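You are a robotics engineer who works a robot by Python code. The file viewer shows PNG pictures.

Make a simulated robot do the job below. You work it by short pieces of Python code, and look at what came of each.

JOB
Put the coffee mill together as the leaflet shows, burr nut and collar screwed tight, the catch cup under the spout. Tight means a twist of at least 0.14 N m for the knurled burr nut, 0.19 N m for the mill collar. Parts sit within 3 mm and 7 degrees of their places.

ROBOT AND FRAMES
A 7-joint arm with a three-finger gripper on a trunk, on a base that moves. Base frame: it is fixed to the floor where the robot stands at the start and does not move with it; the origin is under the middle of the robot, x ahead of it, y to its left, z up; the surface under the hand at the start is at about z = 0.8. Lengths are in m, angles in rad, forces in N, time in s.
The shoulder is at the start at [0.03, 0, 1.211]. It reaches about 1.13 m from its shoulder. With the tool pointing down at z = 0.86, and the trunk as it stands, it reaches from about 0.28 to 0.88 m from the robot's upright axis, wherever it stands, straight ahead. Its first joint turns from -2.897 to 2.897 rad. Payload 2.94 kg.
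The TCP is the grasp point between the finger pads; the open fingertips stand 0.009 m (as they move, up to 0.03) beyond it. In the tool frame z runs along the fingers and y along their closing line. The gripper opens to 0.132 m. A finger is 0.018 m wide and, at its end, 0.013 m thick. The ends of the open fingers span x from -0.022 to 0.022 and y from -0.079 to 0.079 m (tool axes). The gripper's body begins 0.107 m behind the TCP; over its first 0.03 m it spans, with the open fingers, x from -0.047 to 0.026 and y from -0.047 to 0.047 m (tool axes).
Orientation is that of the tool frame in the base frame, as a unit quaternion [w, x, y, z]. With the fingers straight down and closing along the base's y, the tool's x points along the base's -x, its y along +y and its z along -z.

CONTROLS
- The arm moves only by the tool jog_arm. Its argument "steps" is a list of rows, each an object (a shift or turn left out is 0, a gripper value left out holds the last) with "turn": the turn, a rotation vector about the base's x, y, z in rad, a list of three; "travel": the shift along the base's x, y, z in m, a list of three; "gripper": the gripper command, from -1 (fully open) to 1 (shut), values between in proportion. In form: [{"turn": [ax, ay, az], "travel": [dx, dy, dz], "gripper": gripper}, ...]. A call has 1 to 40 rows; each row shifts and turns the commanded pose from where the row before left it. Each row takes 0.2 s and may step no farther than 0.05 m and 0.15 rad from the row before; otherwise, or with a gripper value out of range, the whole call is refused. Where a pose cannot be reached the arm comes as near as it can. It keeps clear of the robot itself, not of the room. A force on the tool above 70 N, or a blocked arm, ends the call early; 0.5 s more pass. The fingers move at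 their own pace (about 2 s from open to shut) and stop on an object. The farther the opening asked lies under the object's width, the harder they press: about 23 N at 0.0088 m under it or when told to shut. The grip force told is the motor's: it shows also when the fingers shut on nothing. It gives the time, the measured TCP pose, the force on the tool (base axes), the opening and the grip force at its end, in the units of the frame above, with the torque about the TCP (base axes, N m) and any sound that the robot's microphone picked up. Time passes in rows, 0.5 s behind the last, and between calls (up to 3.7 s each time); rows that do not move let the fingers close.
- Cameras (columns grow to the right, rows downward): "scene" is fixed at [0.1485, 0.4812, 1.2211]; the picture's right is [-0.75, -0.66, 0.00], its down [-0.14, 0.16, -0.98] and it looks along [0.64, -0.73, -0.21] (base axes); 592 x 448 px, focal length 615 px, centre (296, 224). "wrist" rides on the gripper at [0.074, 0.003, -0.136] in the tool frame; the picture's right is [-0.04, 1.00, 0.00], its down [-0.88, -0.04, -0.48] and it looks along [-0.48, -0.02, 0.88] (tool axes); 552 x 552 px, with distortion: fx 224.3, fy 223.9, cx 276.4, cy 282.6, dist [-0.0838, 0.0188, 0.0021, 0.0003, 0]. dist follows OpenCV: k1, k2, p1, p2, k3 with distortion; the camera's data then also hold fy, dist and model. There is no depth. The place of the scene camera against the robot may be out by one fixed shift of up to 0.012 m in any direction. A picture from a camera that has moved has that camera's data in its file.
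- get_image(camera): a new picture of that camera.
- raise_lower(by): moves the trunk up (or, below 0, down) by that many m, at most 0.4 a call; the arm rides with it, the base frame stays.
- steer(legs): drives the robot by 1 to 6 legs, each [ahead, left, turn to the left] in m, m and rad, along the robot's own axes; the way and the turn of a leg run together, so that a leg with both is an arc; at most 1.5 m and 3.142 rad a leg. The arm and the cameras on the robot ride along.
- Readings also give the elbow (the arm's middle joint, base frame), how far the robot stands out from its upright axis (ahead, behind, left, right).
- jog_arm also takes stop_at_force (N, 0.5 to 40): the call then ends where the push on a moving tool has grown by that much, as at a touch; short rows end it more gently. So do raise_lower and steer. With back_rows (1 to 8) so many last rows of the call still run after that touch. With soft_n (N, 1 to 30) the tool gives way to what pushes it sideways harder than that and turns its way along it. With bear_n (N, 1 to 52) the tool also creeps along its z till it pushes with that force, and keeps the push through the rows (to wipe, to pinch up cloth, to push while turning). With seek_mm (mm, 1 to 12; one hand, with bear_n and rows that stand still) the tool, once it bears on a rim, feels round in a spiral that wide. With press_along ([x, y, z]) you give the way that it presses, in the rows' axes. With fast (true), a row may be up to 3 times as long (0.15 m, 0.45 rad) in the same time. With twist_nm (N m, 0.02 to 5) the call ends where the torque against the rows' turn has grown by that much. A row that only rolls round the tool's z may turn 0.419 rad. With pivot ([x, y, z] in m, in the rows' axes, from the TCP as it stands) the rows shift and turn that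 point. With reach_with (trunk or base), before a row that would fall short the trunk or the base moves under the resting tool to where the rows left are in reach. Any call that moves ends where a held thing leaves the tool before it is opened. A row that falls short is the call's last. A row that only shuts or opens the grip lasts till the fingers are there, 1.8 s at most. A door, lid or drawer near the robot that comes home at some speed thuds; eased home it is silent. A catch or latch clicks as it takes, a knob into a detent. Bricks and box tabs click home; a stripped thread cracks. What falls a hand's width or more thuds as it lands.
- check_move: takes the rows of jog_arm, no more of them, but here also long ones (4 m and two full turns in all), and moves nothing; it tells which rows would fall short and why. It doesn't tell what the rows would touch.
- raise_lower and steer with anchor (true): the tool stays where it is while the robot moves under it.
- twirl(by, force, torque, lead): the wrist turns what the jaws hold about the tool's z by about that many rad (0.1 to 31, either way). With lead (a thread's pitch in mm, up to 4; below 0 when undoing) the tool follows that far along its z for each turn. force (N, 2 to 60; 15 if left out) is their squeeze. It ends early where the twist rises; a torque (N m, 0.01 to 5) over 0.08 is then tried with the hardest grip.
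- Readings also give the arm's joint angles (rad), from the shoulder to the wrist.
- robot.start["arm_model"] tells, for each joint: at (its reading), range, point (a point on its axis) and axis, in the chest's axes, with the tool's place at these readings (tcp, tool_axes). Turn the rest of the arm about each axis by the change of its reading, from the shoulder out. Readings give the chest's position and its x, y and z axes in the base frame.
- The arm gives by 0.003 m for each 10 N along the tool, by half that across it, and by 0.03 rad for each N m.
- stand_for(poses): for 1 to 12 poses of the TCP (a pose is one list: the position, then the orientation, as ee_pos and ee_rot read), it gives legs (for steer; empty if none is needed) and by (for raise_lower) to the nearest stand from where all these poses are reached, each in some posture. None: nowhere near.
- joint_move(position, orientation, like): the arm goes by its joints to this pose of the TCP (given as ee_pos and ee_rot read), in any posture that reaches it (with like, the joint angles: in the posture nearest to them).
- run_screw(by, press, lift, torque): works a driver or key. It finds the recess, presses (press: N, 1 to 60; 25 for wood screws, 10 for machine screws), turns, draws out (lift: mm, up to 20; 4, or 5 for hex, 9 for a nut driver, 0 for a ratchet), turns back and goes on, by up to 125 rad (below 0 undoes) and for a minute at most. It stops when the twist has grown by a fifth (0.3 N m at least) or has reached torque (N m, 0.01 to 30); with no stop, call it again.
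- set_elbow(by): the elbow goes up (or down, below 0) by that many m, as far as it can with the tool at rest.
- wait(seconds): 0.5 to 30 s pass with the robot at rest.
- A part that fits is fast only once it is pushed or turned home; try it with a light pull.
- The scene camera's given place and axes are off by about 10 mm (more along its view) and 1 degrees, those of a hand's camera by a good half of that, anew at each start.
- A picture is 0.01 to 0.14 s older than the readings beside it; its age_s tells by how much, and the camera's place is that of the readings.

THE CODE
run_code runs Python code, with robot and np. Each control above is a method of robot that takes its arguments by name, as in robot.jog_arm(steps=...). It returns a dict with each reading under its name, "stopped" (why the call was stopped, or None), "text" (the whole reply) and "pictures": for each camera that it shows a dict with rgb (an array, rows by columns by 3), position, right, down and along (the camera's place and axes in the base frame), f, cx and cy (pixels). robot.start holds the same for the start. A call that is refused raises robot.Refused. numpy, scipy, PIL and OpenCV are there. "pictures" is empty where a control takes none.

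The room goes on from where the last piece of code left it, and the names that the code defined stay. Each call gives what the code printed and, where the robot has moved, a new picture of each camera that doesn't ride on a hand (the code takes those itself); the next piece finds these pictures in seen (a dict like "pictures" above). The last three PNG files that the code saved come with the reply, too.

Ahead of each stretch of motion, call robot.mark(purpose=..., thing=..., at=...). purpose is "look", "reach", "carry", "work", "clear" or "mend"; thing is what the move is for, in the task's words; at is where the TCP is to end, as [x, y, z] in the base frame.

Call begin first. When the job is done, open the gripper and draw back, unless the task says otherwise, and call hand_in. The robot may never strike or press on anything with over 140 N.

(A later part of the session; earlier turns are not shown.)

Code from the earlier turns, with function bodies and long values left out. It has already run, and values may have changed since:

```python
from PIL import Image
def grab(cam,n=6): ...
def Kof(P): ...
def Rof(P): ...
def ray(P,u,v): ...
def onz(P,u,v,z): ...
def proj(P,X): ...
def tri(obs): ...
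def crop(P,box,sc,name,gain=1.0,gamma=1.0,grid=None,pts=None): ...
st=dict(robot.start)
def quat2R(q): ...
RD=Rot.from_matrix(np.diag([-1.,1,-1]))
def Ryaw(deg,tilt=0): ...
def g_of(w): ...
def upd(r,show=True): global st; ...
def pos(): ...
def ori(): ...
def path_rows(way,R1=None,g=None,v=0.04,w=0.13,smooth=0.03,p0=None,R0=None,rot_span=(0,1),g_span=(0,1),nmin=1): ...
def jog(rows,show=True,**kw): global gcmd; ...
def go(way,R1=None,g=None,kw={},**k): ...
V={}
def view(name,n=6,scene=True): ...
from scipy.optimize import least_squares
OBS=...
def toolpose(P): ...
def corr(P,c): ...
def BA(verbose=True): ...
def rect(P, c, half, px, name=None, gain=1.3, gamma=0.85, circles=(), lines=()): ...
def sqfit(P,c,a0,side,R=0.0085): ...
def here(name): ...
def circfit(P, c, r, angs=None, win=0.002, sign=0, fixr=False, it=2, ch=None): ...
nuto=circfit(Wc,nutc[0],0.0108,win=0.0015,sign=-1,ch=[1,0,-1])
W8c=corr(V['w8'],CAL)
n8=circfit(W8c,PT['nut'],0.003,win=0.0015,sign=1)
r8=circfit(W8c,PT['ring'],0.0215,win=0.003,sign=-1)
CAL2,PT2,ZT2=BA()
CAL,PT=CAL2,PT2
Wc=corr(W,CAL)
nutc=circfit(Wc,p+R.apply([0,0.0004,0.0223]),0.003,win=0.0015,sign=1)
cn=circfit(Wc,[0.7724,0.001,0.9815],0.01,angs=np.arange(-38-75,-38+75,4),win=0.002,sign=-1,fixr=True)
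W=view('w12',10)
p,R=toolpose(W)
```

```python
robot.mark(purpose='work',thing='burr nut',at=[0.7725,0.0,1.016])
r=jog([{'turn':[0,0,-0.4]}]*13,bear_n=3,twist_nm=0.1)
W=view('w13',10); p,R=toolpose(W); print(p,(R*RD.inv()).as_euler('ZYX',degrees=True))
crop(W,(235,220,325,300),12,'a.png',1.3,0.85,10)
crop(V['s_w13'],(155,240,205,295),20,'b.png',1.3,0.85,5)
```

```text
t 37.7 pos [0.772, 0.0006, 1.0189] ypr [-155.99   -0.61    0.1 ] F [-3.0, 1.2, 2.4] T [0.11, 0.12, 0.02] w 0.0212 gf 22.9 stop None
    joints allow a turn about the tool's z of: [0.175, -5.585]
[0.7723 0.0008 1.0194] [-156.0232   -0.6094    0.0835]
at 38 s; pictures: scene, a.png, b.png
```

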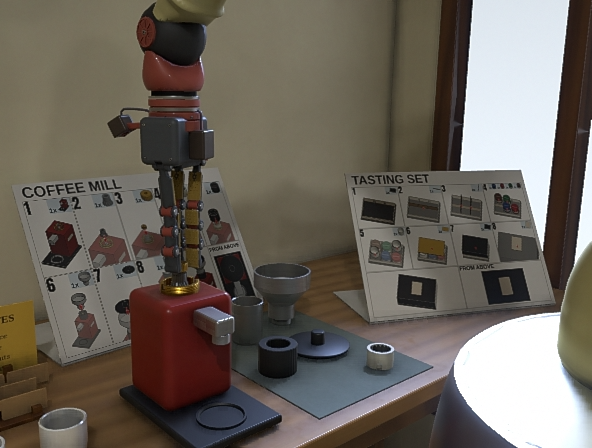

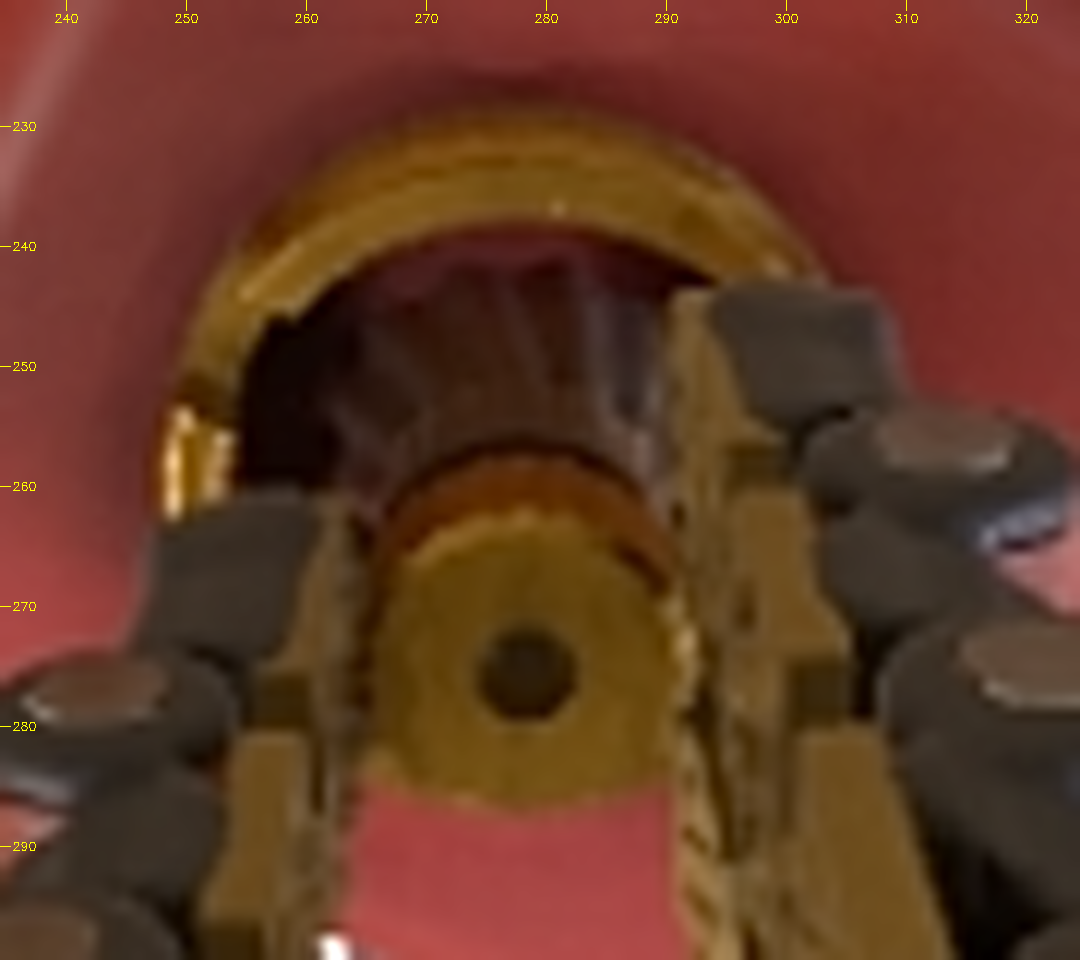

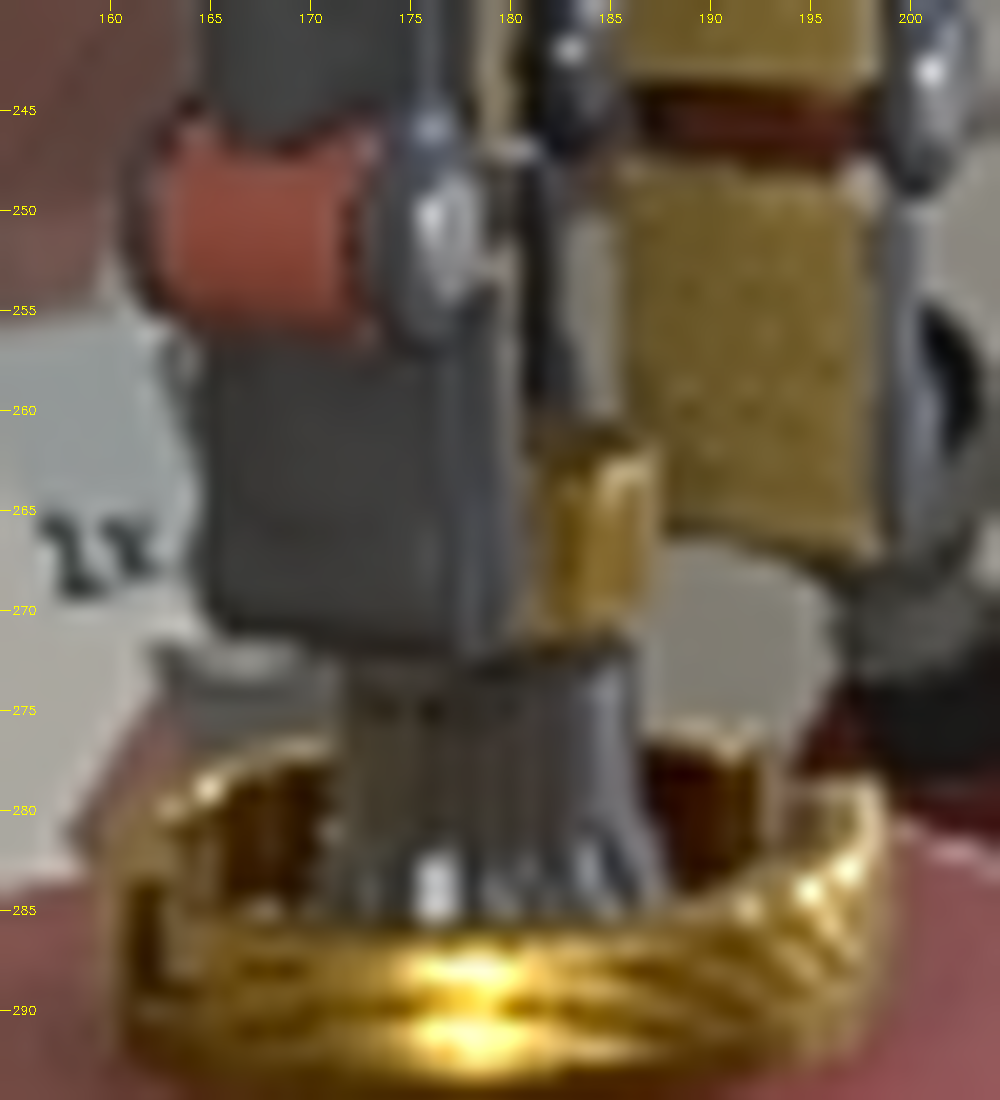

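```python
r=upd(robot.twirl(by=22,force=15,torque=0.2,lead=1.0))
W=view('w14',10); p,R=toolpose(W); print(p,(R*RD.inv()).as_euler('ZYX',degrees=True))
crop(W,(235,220,325,300),12,'a.png',1.3,0.85,10)
crop(V['s_w14'],(155,240,205,295),20,'b.png',1.3,0.85,5)
```

```text
t 102.6 pos [0.7726, 0.0007, 1.0152] ypr [-146.39   -0.34   -0.46] F [0.4, -0.5, 0.3] T [-0.01, 0.03, 0.02] w 0.0315 gf 0.0 stop None
    mean force: [-0.32, -0.11, -0.42] | fingers rolled: 18.675 | strokes: 7
[0.7727 0.0004 1.0149] [-146.411    -0.3615   -0.5114]
at 103 s; pictures: scene, a.png, b.png
```

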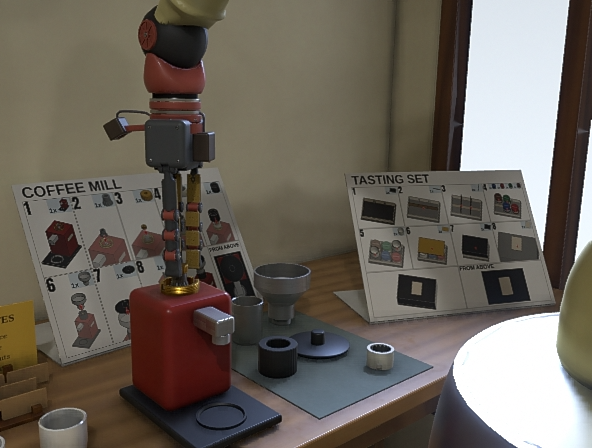

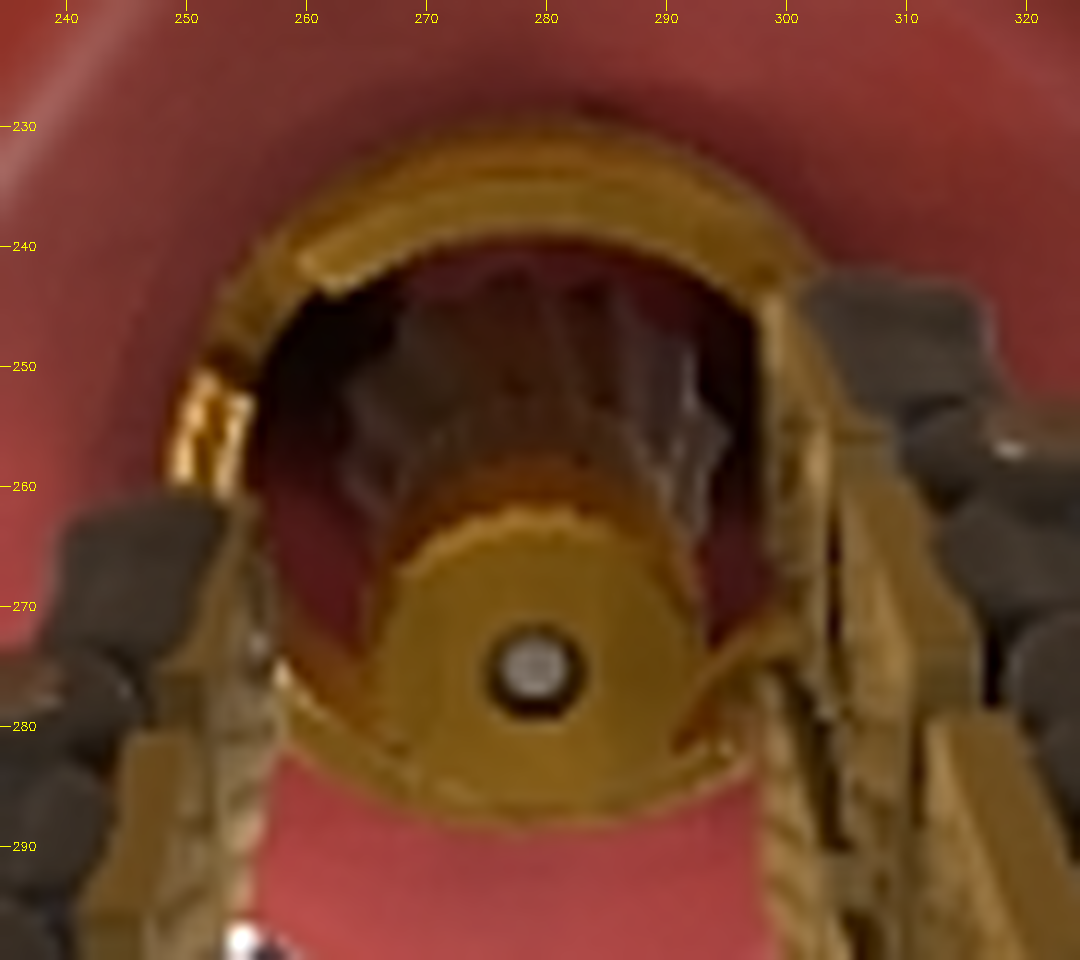

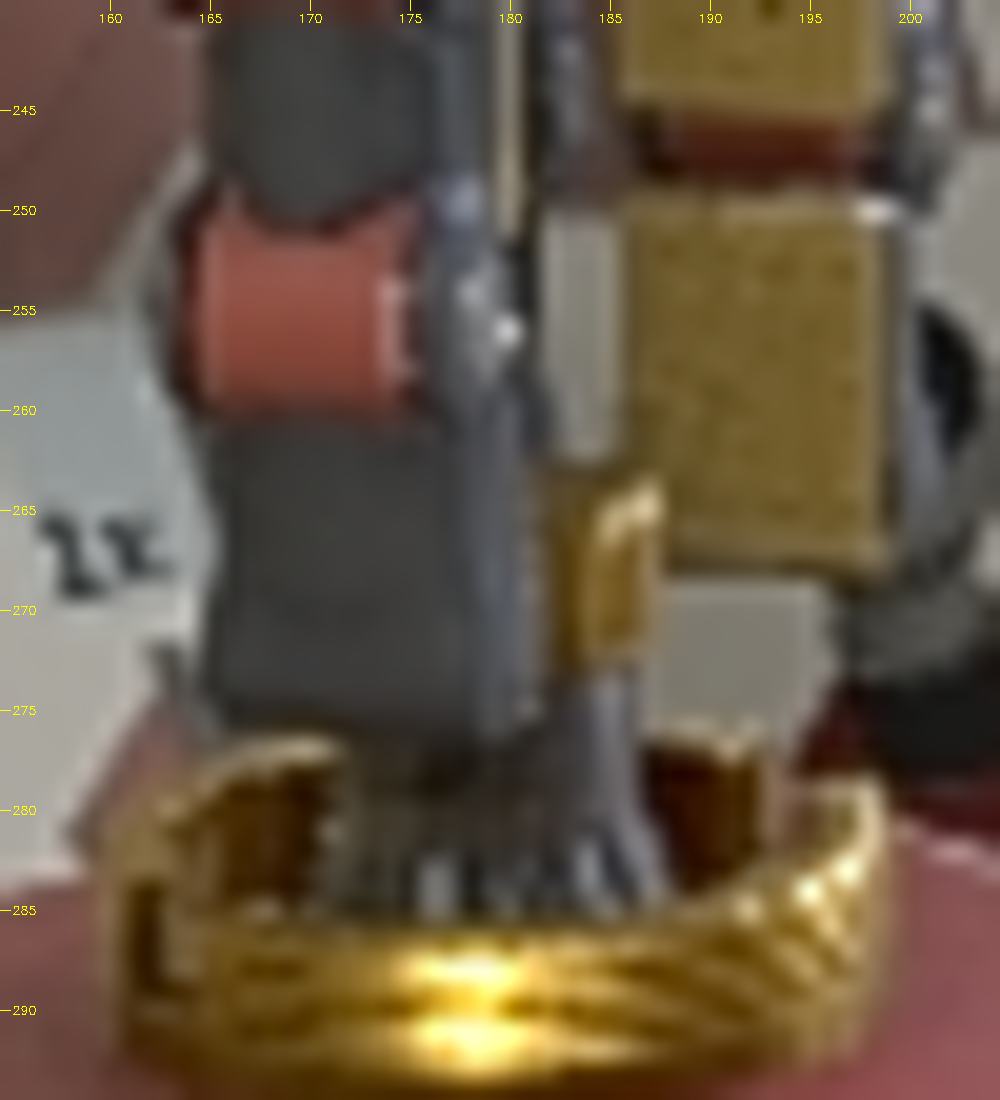

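```python
print(r['text']); print({k:v for k,v in r.items() if k not in('text','pictures')})
```

```text
time_s: 102.6
ee_pos: [0.7726, 0.0007, 1.0152]
ee_rot: [-0.003, 0.957, 0.289, -0.004]
ft_force: [0.4, -0.5, 0.3]
mean force: [-0.32, -0.11, -0.42]
torque: [-0.01, 0.03, 0.02]
gripper_width: 0.0315
grasp_force: 0.0
joint angles: [-0.002, 0.26, 0.548, 1.553, 0.007, 0.785, 2.548]
elbow: [0.4468, -0.003, 1.5503]
trunk travel left (down, up): [-0.275, 0.265]
robot x, y, heading: [0.1722, -0.0014, -0.005]
stands out: [0.69, 0.279, 0.275, 0.27]
chest position: [0.1764, 0.0012, 1.2095]
chest axes: [[1.0, -0.0047, -0.0048], [0.0047, 1.0, -0.0009], [0.0048, 0.0009, 1.0]]
fingers rolled: 18.675
strokes: 7
{'stopped': None, 'time_s': 102.6, 'ee_pos': [0.7726, 0.0007, 1.0152], 'ee_rot': [-0.003, 0.957, 0.289, -0.004], 'ft_force': [0.4, -0.5, 0.3], 'mean force': [-0.32, -0.11, -0.42], 'torque': [-0.01, 0.03, 0.02], 'gripper_width': 0.0315, 'grasp_force': 0.0, 'joint angles': [-0.002, 0.26, 0.548, 1.553, 0.007, 0.785, 2.548], 'elbow': [0.4468, -0.003, 1.5503], 'trunk travel left (down, up)': [-0.275, 0.265], 'robot x, y, heading': [0.1722, -0.0014, -0.005], 'stands out': [0.69, 0.279, 0.275, 0.27], 'chest position': [0.1764, 0.0012, 1.2095], 'chest axes': [[1.0, -0.0047, -0.0048], [0.0047, 1.0, -0.0009], [0.0048, 0.0009, 1.0]], 'fingers rolled': 18.675, 'strokes': 7}
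at 103 s; pictures: none, as the robot has not moved
```

```python
r=upd(robot.twirl(by=12,force=15,torque=0.2,lead=1.0))
W=view('w15',10); p,R=toolpose(W); print(p,(R*RD.inv()).as_euler('ZYX',degrees=True))
crop(W,(235,220,325,300),12,'a.png',1.3,0.85,10)
crop(V['s_w15'],(155,240,205,295),20,'b.png',1.3,0.85,5)
```

```text
t 125.3 pos [0.7715, -0.0008, 1.0154] ypr [-96.     0.29  -0.66] F [-0.9, 0.6, 0.0] T [0.05, 0.0, 0.02] w 0.0318 gf 0.0 stop the twist at the wrist rose to the torque asked for
    mean force: [0.35, 0.23, -0.42] | fingers rolled: 1.85 | strokes: 3 | stopped: the twist at the wrist rose to the torque asked for
[0.7715 0.0002 1.0156] [-95.9786   0.2933  -0.6076]
at 125 s; pictures: scene, a.png, b.png
```

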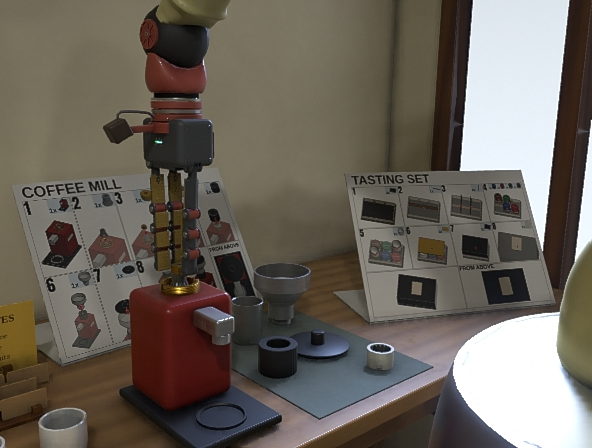

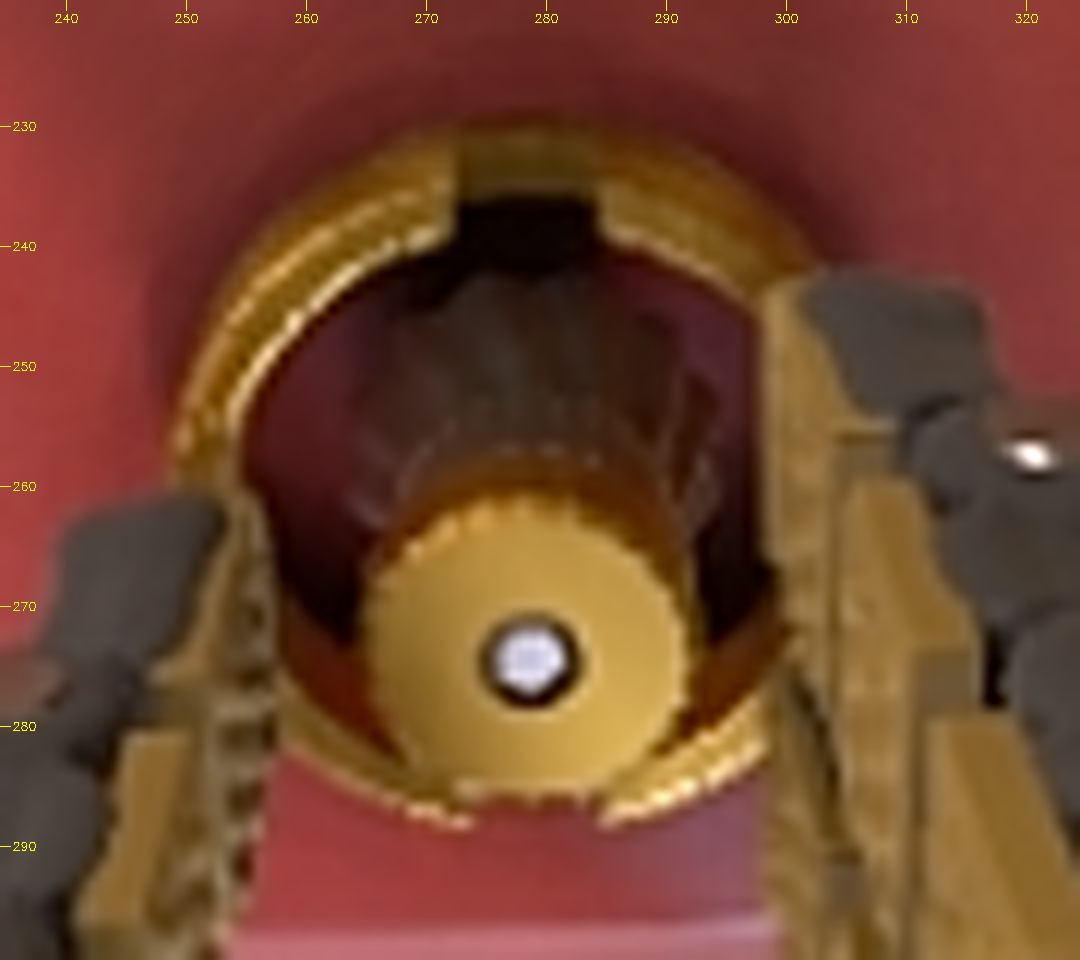

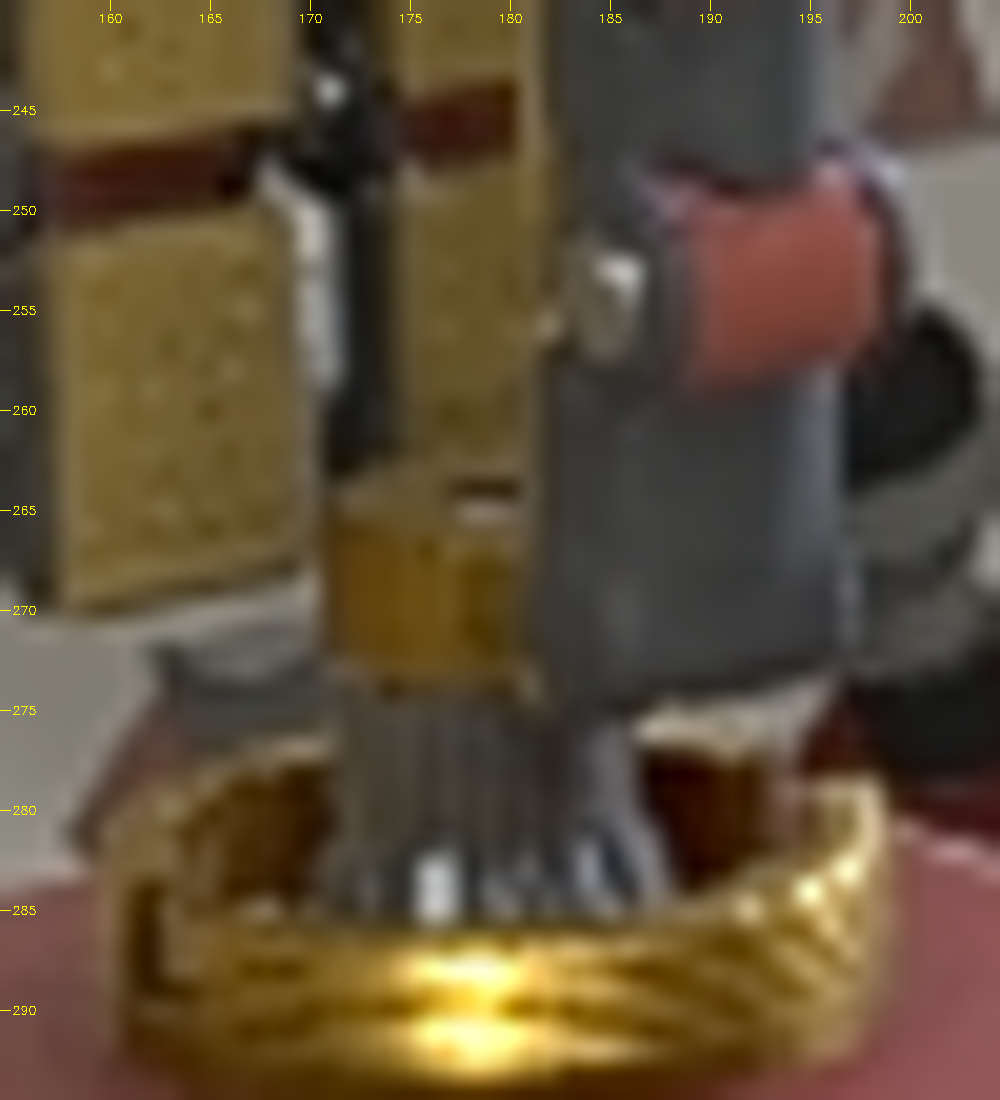

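```python
CAL,PT,ZT=BA(False)
C={v:corr(V[v],CAL) for v in V}
X,e=tri([(C['w8'],264.0,201.8),(C['w3'],145.2,247.9),(C['S'],379.2,363.6)]);print(X,e,np.degrees(np.arctan2(*(X-PT['ring'])[[1,0]])),np.hypot(*(X-PT['ring'])[:2]))
c8=circfit(C['w8'],PT['ring'],0.021,win=0.003,sign=-1)[0]
a=rect(C['w8'],[c8[0],c8[1],X[2]],0.03,0.0001,circles=[0.021,0.025],lines=[124],gain=1)[0]
n15=circfit(C['w15'],[0.772,0,0.9935],0.003,win=0.0015,sign=1);print(n15)
b=rect(C['w15'],[0.7718,0.0003,0.969],0.03,0.0001,circles=[0.0215,0.025],lines=[83.2],gain=1.2)[0]
Image.fromarray(np.hstack([a,b])).save('a.png')
for z in (0.967,0.969,0.971):
  for v in ('w5','w6','w7','w10','w11','w15'):
    yaw=(V[v]['R']*RD.inv()).as_euler('ZYX',degrees=True)[0]
    f=circfit(C[v],[0.772,0,z],0.0213,angs=np.arange(yaw+180-70,yaw+180+70,3),win=0.002,sign=1,fixr=True,ch=[1,1,-1]); print(z,v,round(yaw),f[0],round(f[2],2))
```

```text
[ 0.6221 -0.2627  0.8127] [array([0.4, 0.5]), array([-0.4,  0.5]), array([0.2, 0.3])] 123.28294331378078 0.02367369023212508
(array([0.7722, 0.0009, 0.9935]), np.float64(0.0033712359371547945), 0.06920206935850115, 72)
0.967 w5 10 [ 0.7724 -0.0001  0.967 ] 0.14
0.967 w6 -38 [ 0.7731 -0.0012  0.967 ] 0.11
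0.967 w7 -38 [ 0.7729 -0.0011  0.967 ] 0.14
0.967 w10 142 [0.7717 0.0018 0.967 ] 0.16
0.967 w11 142 [0.7717 0.     0.967 ] 0.11
0.967 w15 -96 [ 0.7719 -0.0005  0.967 ] 0.21
0.969 w5 10 [ 0.772  -0.0001  0.969 ] 0.11
0.969 w6 -38 [ 0.7728 -0.0009  0.969 ] 0.08
0.969 w7 -38 [ 0.7724 -0.0005  0.969 ] 0.15
0.969 w10 142 [0.772  0.0014 0.969 ] 0.13
0.969 w11 142 [ 0.7721 -0.0003  0.969 ] 0.09
0.969 w15 -96 [0.772  0.0001 0.969 ] 0.18
0.971 w5 10 [ 0.7717 -0.0002  0.971 ] 0.09
0.971 w6 -38 [ 0.7724 -0.0005  0.971 ] 0.1
0.971 w7 -38 [0.772 0.    0.971] 0.14
0.971 w10 142 [0.7723 0.001  0.971 ] 0.13
0.971 w11 142 [ 0.7725 -0.0007  0.971 ] 0.09
0.971 w15 -96 [0.7722 0.0007 0.971 ] 0.17
at 125 s; pictures: a.png
```

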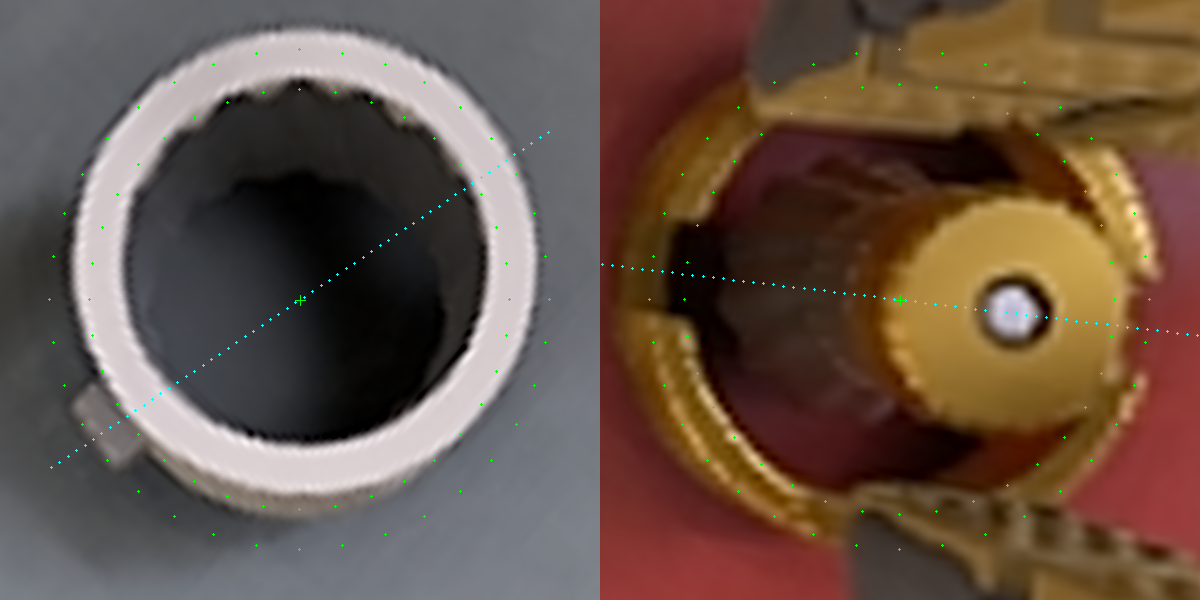

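```python
AX=np.array([0.7721,0.0])
robot.mark(purpose='reach',thing='ring burr',at=[0.6351,-0.2825,0.847])
p,R=toolpose(V['w15'])
go([[0.7715,0.0,1.08],[0.66,-0.25,1.0],[0.6351,-0.2825,0.91],[0.6351,-0.2825,0.868]],Ryaw(-57),g_of(0.062),smooth=0.04,rot_span=(0.12,0.85),g_span=(0.1,1),p0=p,R0=R)
W=view('w16',10); p,R=toolpose(W); print(p,(R*RD.inv()).as_euler('ZYX',degrees=True))
Wc=corr(W,CAL)
rc=circfit(Wc,PT['ring'],0.021,angs=np.arange(-57-110,-57+110,4),win=0.003,sign=-1);print(rc)
crop(W,(215,205,345,315),9,'a.png',1.0,0.85,10)
crop(V['s_w16'],(145,245,215,305),14,'b.png',1.3,0.85,10)
rect(Wc,[rc[0][0],rc[0][1],0.8115],0.03,0.0001,'c.png',circles=[0.021,0.025],lines=[123],gain=1);
```

```text
t 129.2 pos [0.6347, -0.281, 0.8672] ypr [-57.23  -0.11  -0.2 ] F [-0.3, -0.7, 0.4] T [-0.01, 0.03, -0.01] w 0.0619 gf 0.0 stop None
    joints allow a turn about the tool's z of: [2.443, -3.316]
[ 0.6348 -0.2814  0.8672] [-57.2428  -0.108   -0.2161]
(array([ 0.6349, -0.2823,  0.829 ]), np.float64(0.020887661452091366), 0.08558786508379512, 55)
at 129 s; pictures: scene, a.png, b.png, c.png
```

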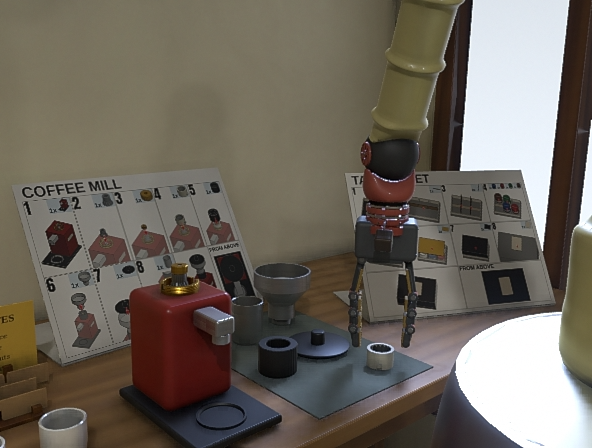

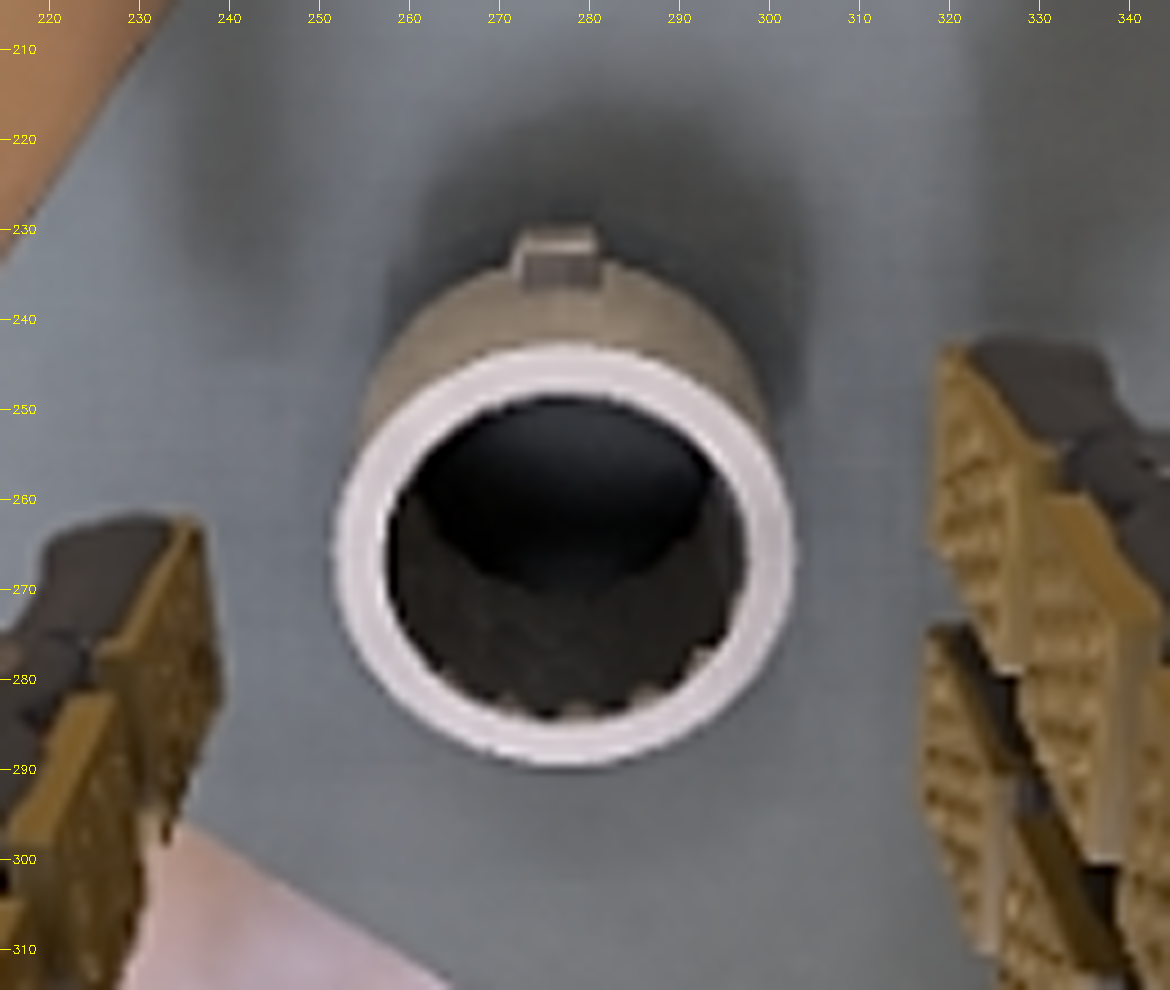

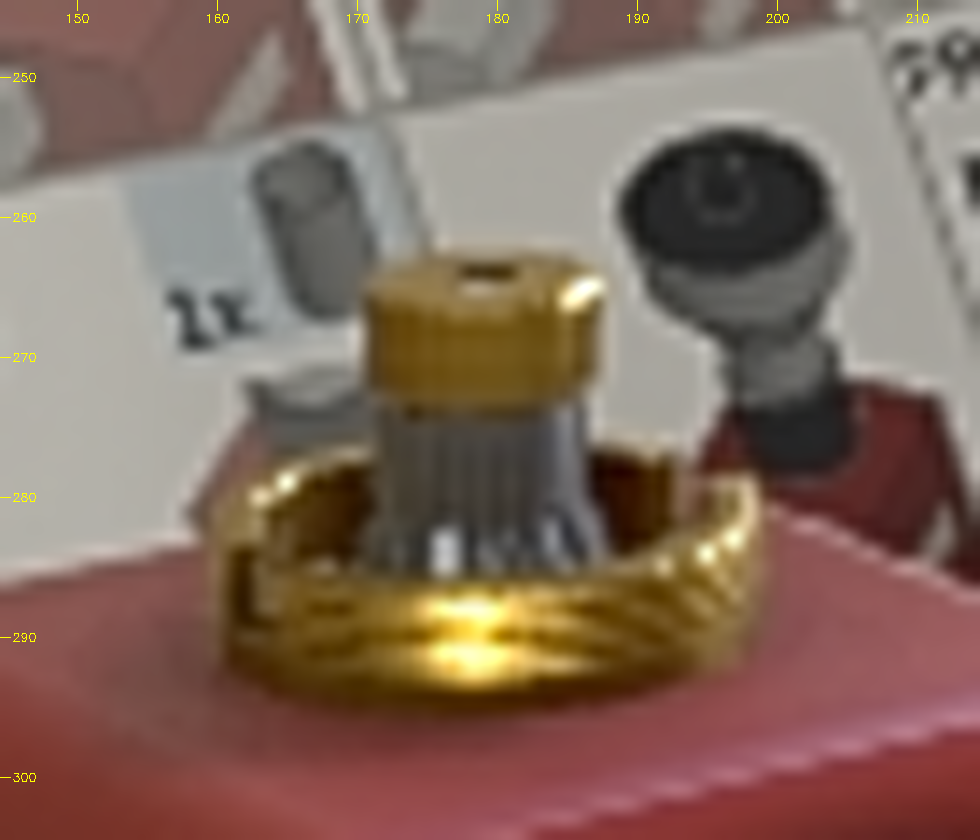

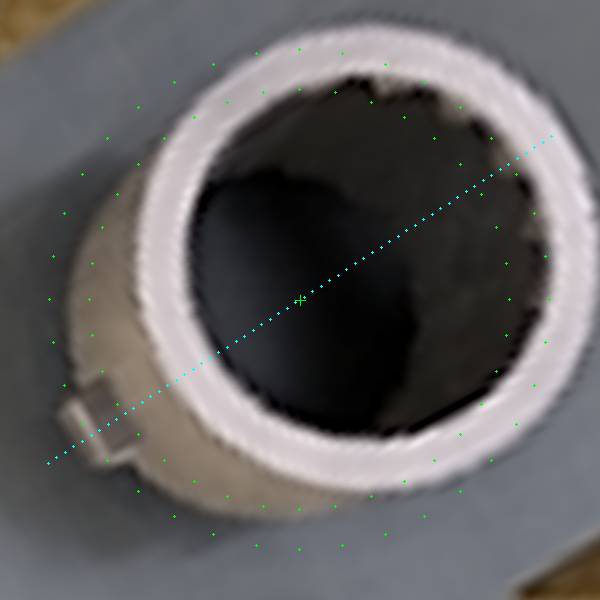

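```python
rows=path_rows([[0.6349,-0.2823,0.8462]],None,None,v=0.01,p0=p)
jog(rows+[{'gripper':g_of(0.028)}])
W=view('w17',10); p,R=toolpose(W); print(p)
Wc=corr(W,CAL)
rc=circfit(Wc,[p[0],p[1],0.829],0.0209,angs=np.r_[np.arange(-57-60,-57+60,4),np.arange(123-60,123+60,4)],win=0.003,sign=-1);print(rc)
RT=R.inv().apply(rc[0]-p); print('ring in tool',RT)
rect(Wc,[rc[0][0],rc[0][1],0.8095],0.03,0.0001,'a.png',circles=[0.021,0.025],lines=[123],gain=1)
assert 0.037<st['gripper_width']<0.044
robot.mark(purpose='carry',thing='ring burr',at=[0.772,0.0,1.004])
go([[0.636,-0.28,0.94],[0.70,-0.13,1.07],[0.772,0.0,1.075],[0.772,0.0,1.046]],Ryaw(-96.8),None,smooth=0.06,rot_span=(0.1,0.9),p0=p,R0=R)
W=view('w18',10); p,R=toolpose(W); print(p,(R*RD.inv()).as_euler('ZYX',degrees=True))
crop(W,(225,205,335,315),10,'b.png',1.0,0.85,10)
crop(V['s_w18'],(145,225,215,305),14,'c.png',1.3,0.85,10)
```

```text
t 131.7 pos [0.6344, -0.2836, 0.8464] ypr [-57.23   0.09  -0.31] F [-0.3, 0.3, 0.0] T [-0.05, 0.06, -0.01] w 0.0411 gf 22.9 stop None
    joints allow a turn about the tool's z of: [2.443, -3.316]
[ 0.6348 -0.2838  0.8467]
(array([ 0.6343, -0.2825,  0.829 ]), np.float64(0.020996281942519353), 0.05458468983091791, 60)
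ring in tool [0.0014 0.0004 0.0177]
t 135.7 pos [0.7721, 0.001, 1.0488] ypr [-96.32  -0.23   0.26] F [0.6, 0.1, -0.3] T [0.02, 0.05, 0.01] w 0.0411 gf 22.8 stop None
    joints allow a turn about the tool's z of: [1.222, -4.538]
[0.7724 0.0007 1.0492] [-96.3251  -0.2255   0.2594]
at 136 s; pictures: scene, a.png, b.png, c.png
```

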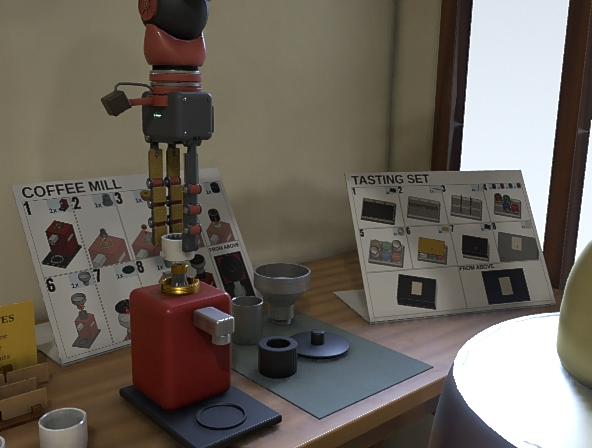

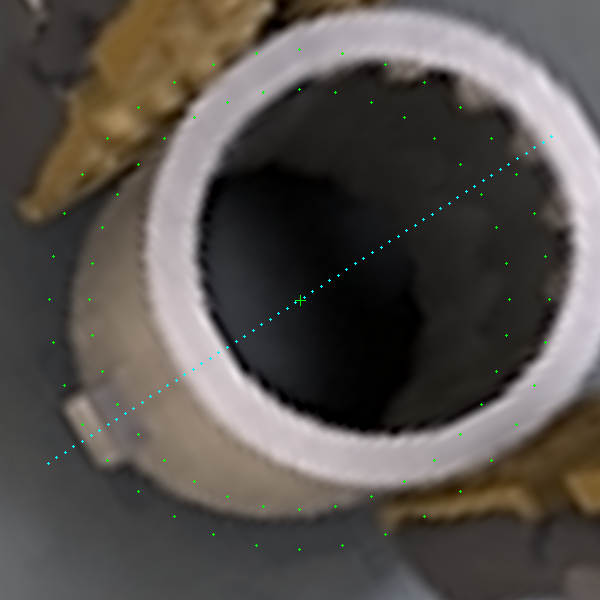

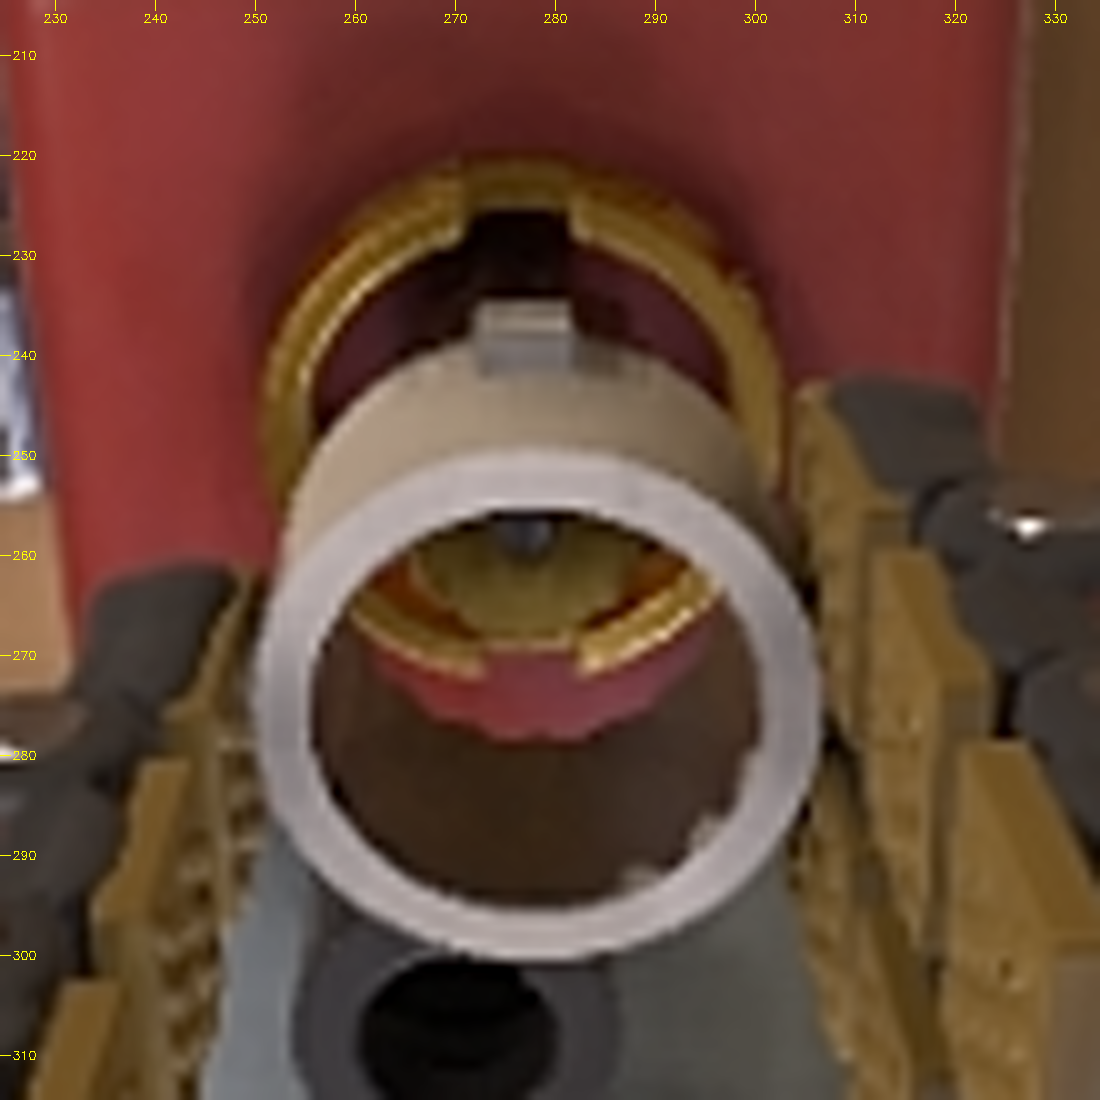

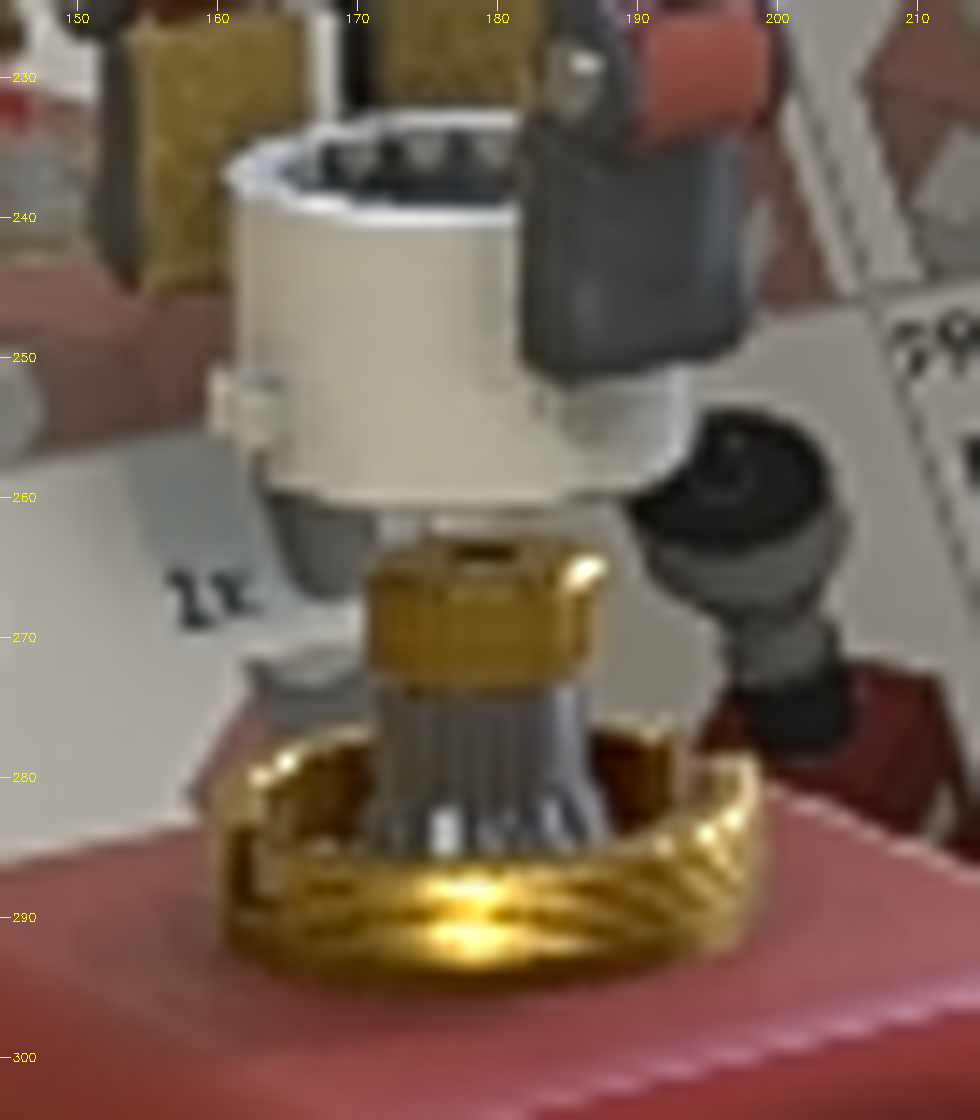

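```python
def ring_off(name):
    W=V[name];Wc=corr(W,CAL);p,R=toolpose(W); yaw=(R*RD.inv()).as_euler('ZYX',degrees=True)[0]
    rc=circfit(Wc,p+R.apply(RT),0.021,angs=np.r_[np.arange(yaw-60,yaw+60,4),np.arange(yaw+120,yaw+240,4)],win=0.002,sign=-1)
    bot=rc[0]+R.apply([0,0,0.029])
    nk=circfit(Wc,[AX[0],AX[1],0.9695],0.0213,angs=np.r_[np.arange(83-70,83-16,2),np.arange(83+16,83+70,2)],win=0.002,sign=1,fixr=True,ch=[1,1,-1])
    print('ring',rc,'tool',R.inv().apply(rc[0]-p),'bottom',bot,'neck',nk,'off',nk[0]-bot); return nk[0]-bot
o=ring_off('w18')
go([[p[0]+o[0],p[1]+o[1],1.0185]],None,None,p0=p,v=0.012)
W=view('w19',10); p,R=toolpose(W); print(p,(R*RD.inv()).as_euler('ZYX',degrees=True))
o=ring_off('w19')
crop(W,(235,215,325,305),12,'a.png',1.0,0.85,10)
crop(V['s_w19'],(150,245,210,300),18,'b.png',1.3,0.85,5)
```

```text
ring (array([0.7731, 0.0019, 1.0315]), np.float64(0.021025373860268832), 0.09379309036101446, 61) tool [0.0014 0.0004 0.0177] bottom [0.7732 0.0018 1.0025] neck (array([0.7725, 0.0005, 0.9695]), 0.0213, 0.11852307212299706, 54) off [-0.0007 -0.0013 -0.033 ]
t 136.9 pos [0.771, -0.0022, 1.0141] ypr [-96.32  -0.31   0.18] F [-0.1, -0.1, -0.8] T [-0.01, 0.0, 0.0] w 0.0411 gf 22.5 stop None
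    joints allow a turn about the tool's z of: [1.222, -4.538]
[ 0.7714 -0.0015  1.0148] [-96.3709  -0.2645   0.1364]
ring (array([ 0.7719, -0.0003,  0.9972]), np.float64(0.02104037055505158), 0.05818704872347524, 61) tool [0.0014 0.0004 0.0177] bottom [ 0.772  -0.0004  0.9682] neck (array([0.7722, 0.0001, 0.9695]), 0.0213, 0.14369130183705892, 53) off [0.0002 0.0005 0.0013]
at 137 s; pictures: scene, a.png, b.png
```

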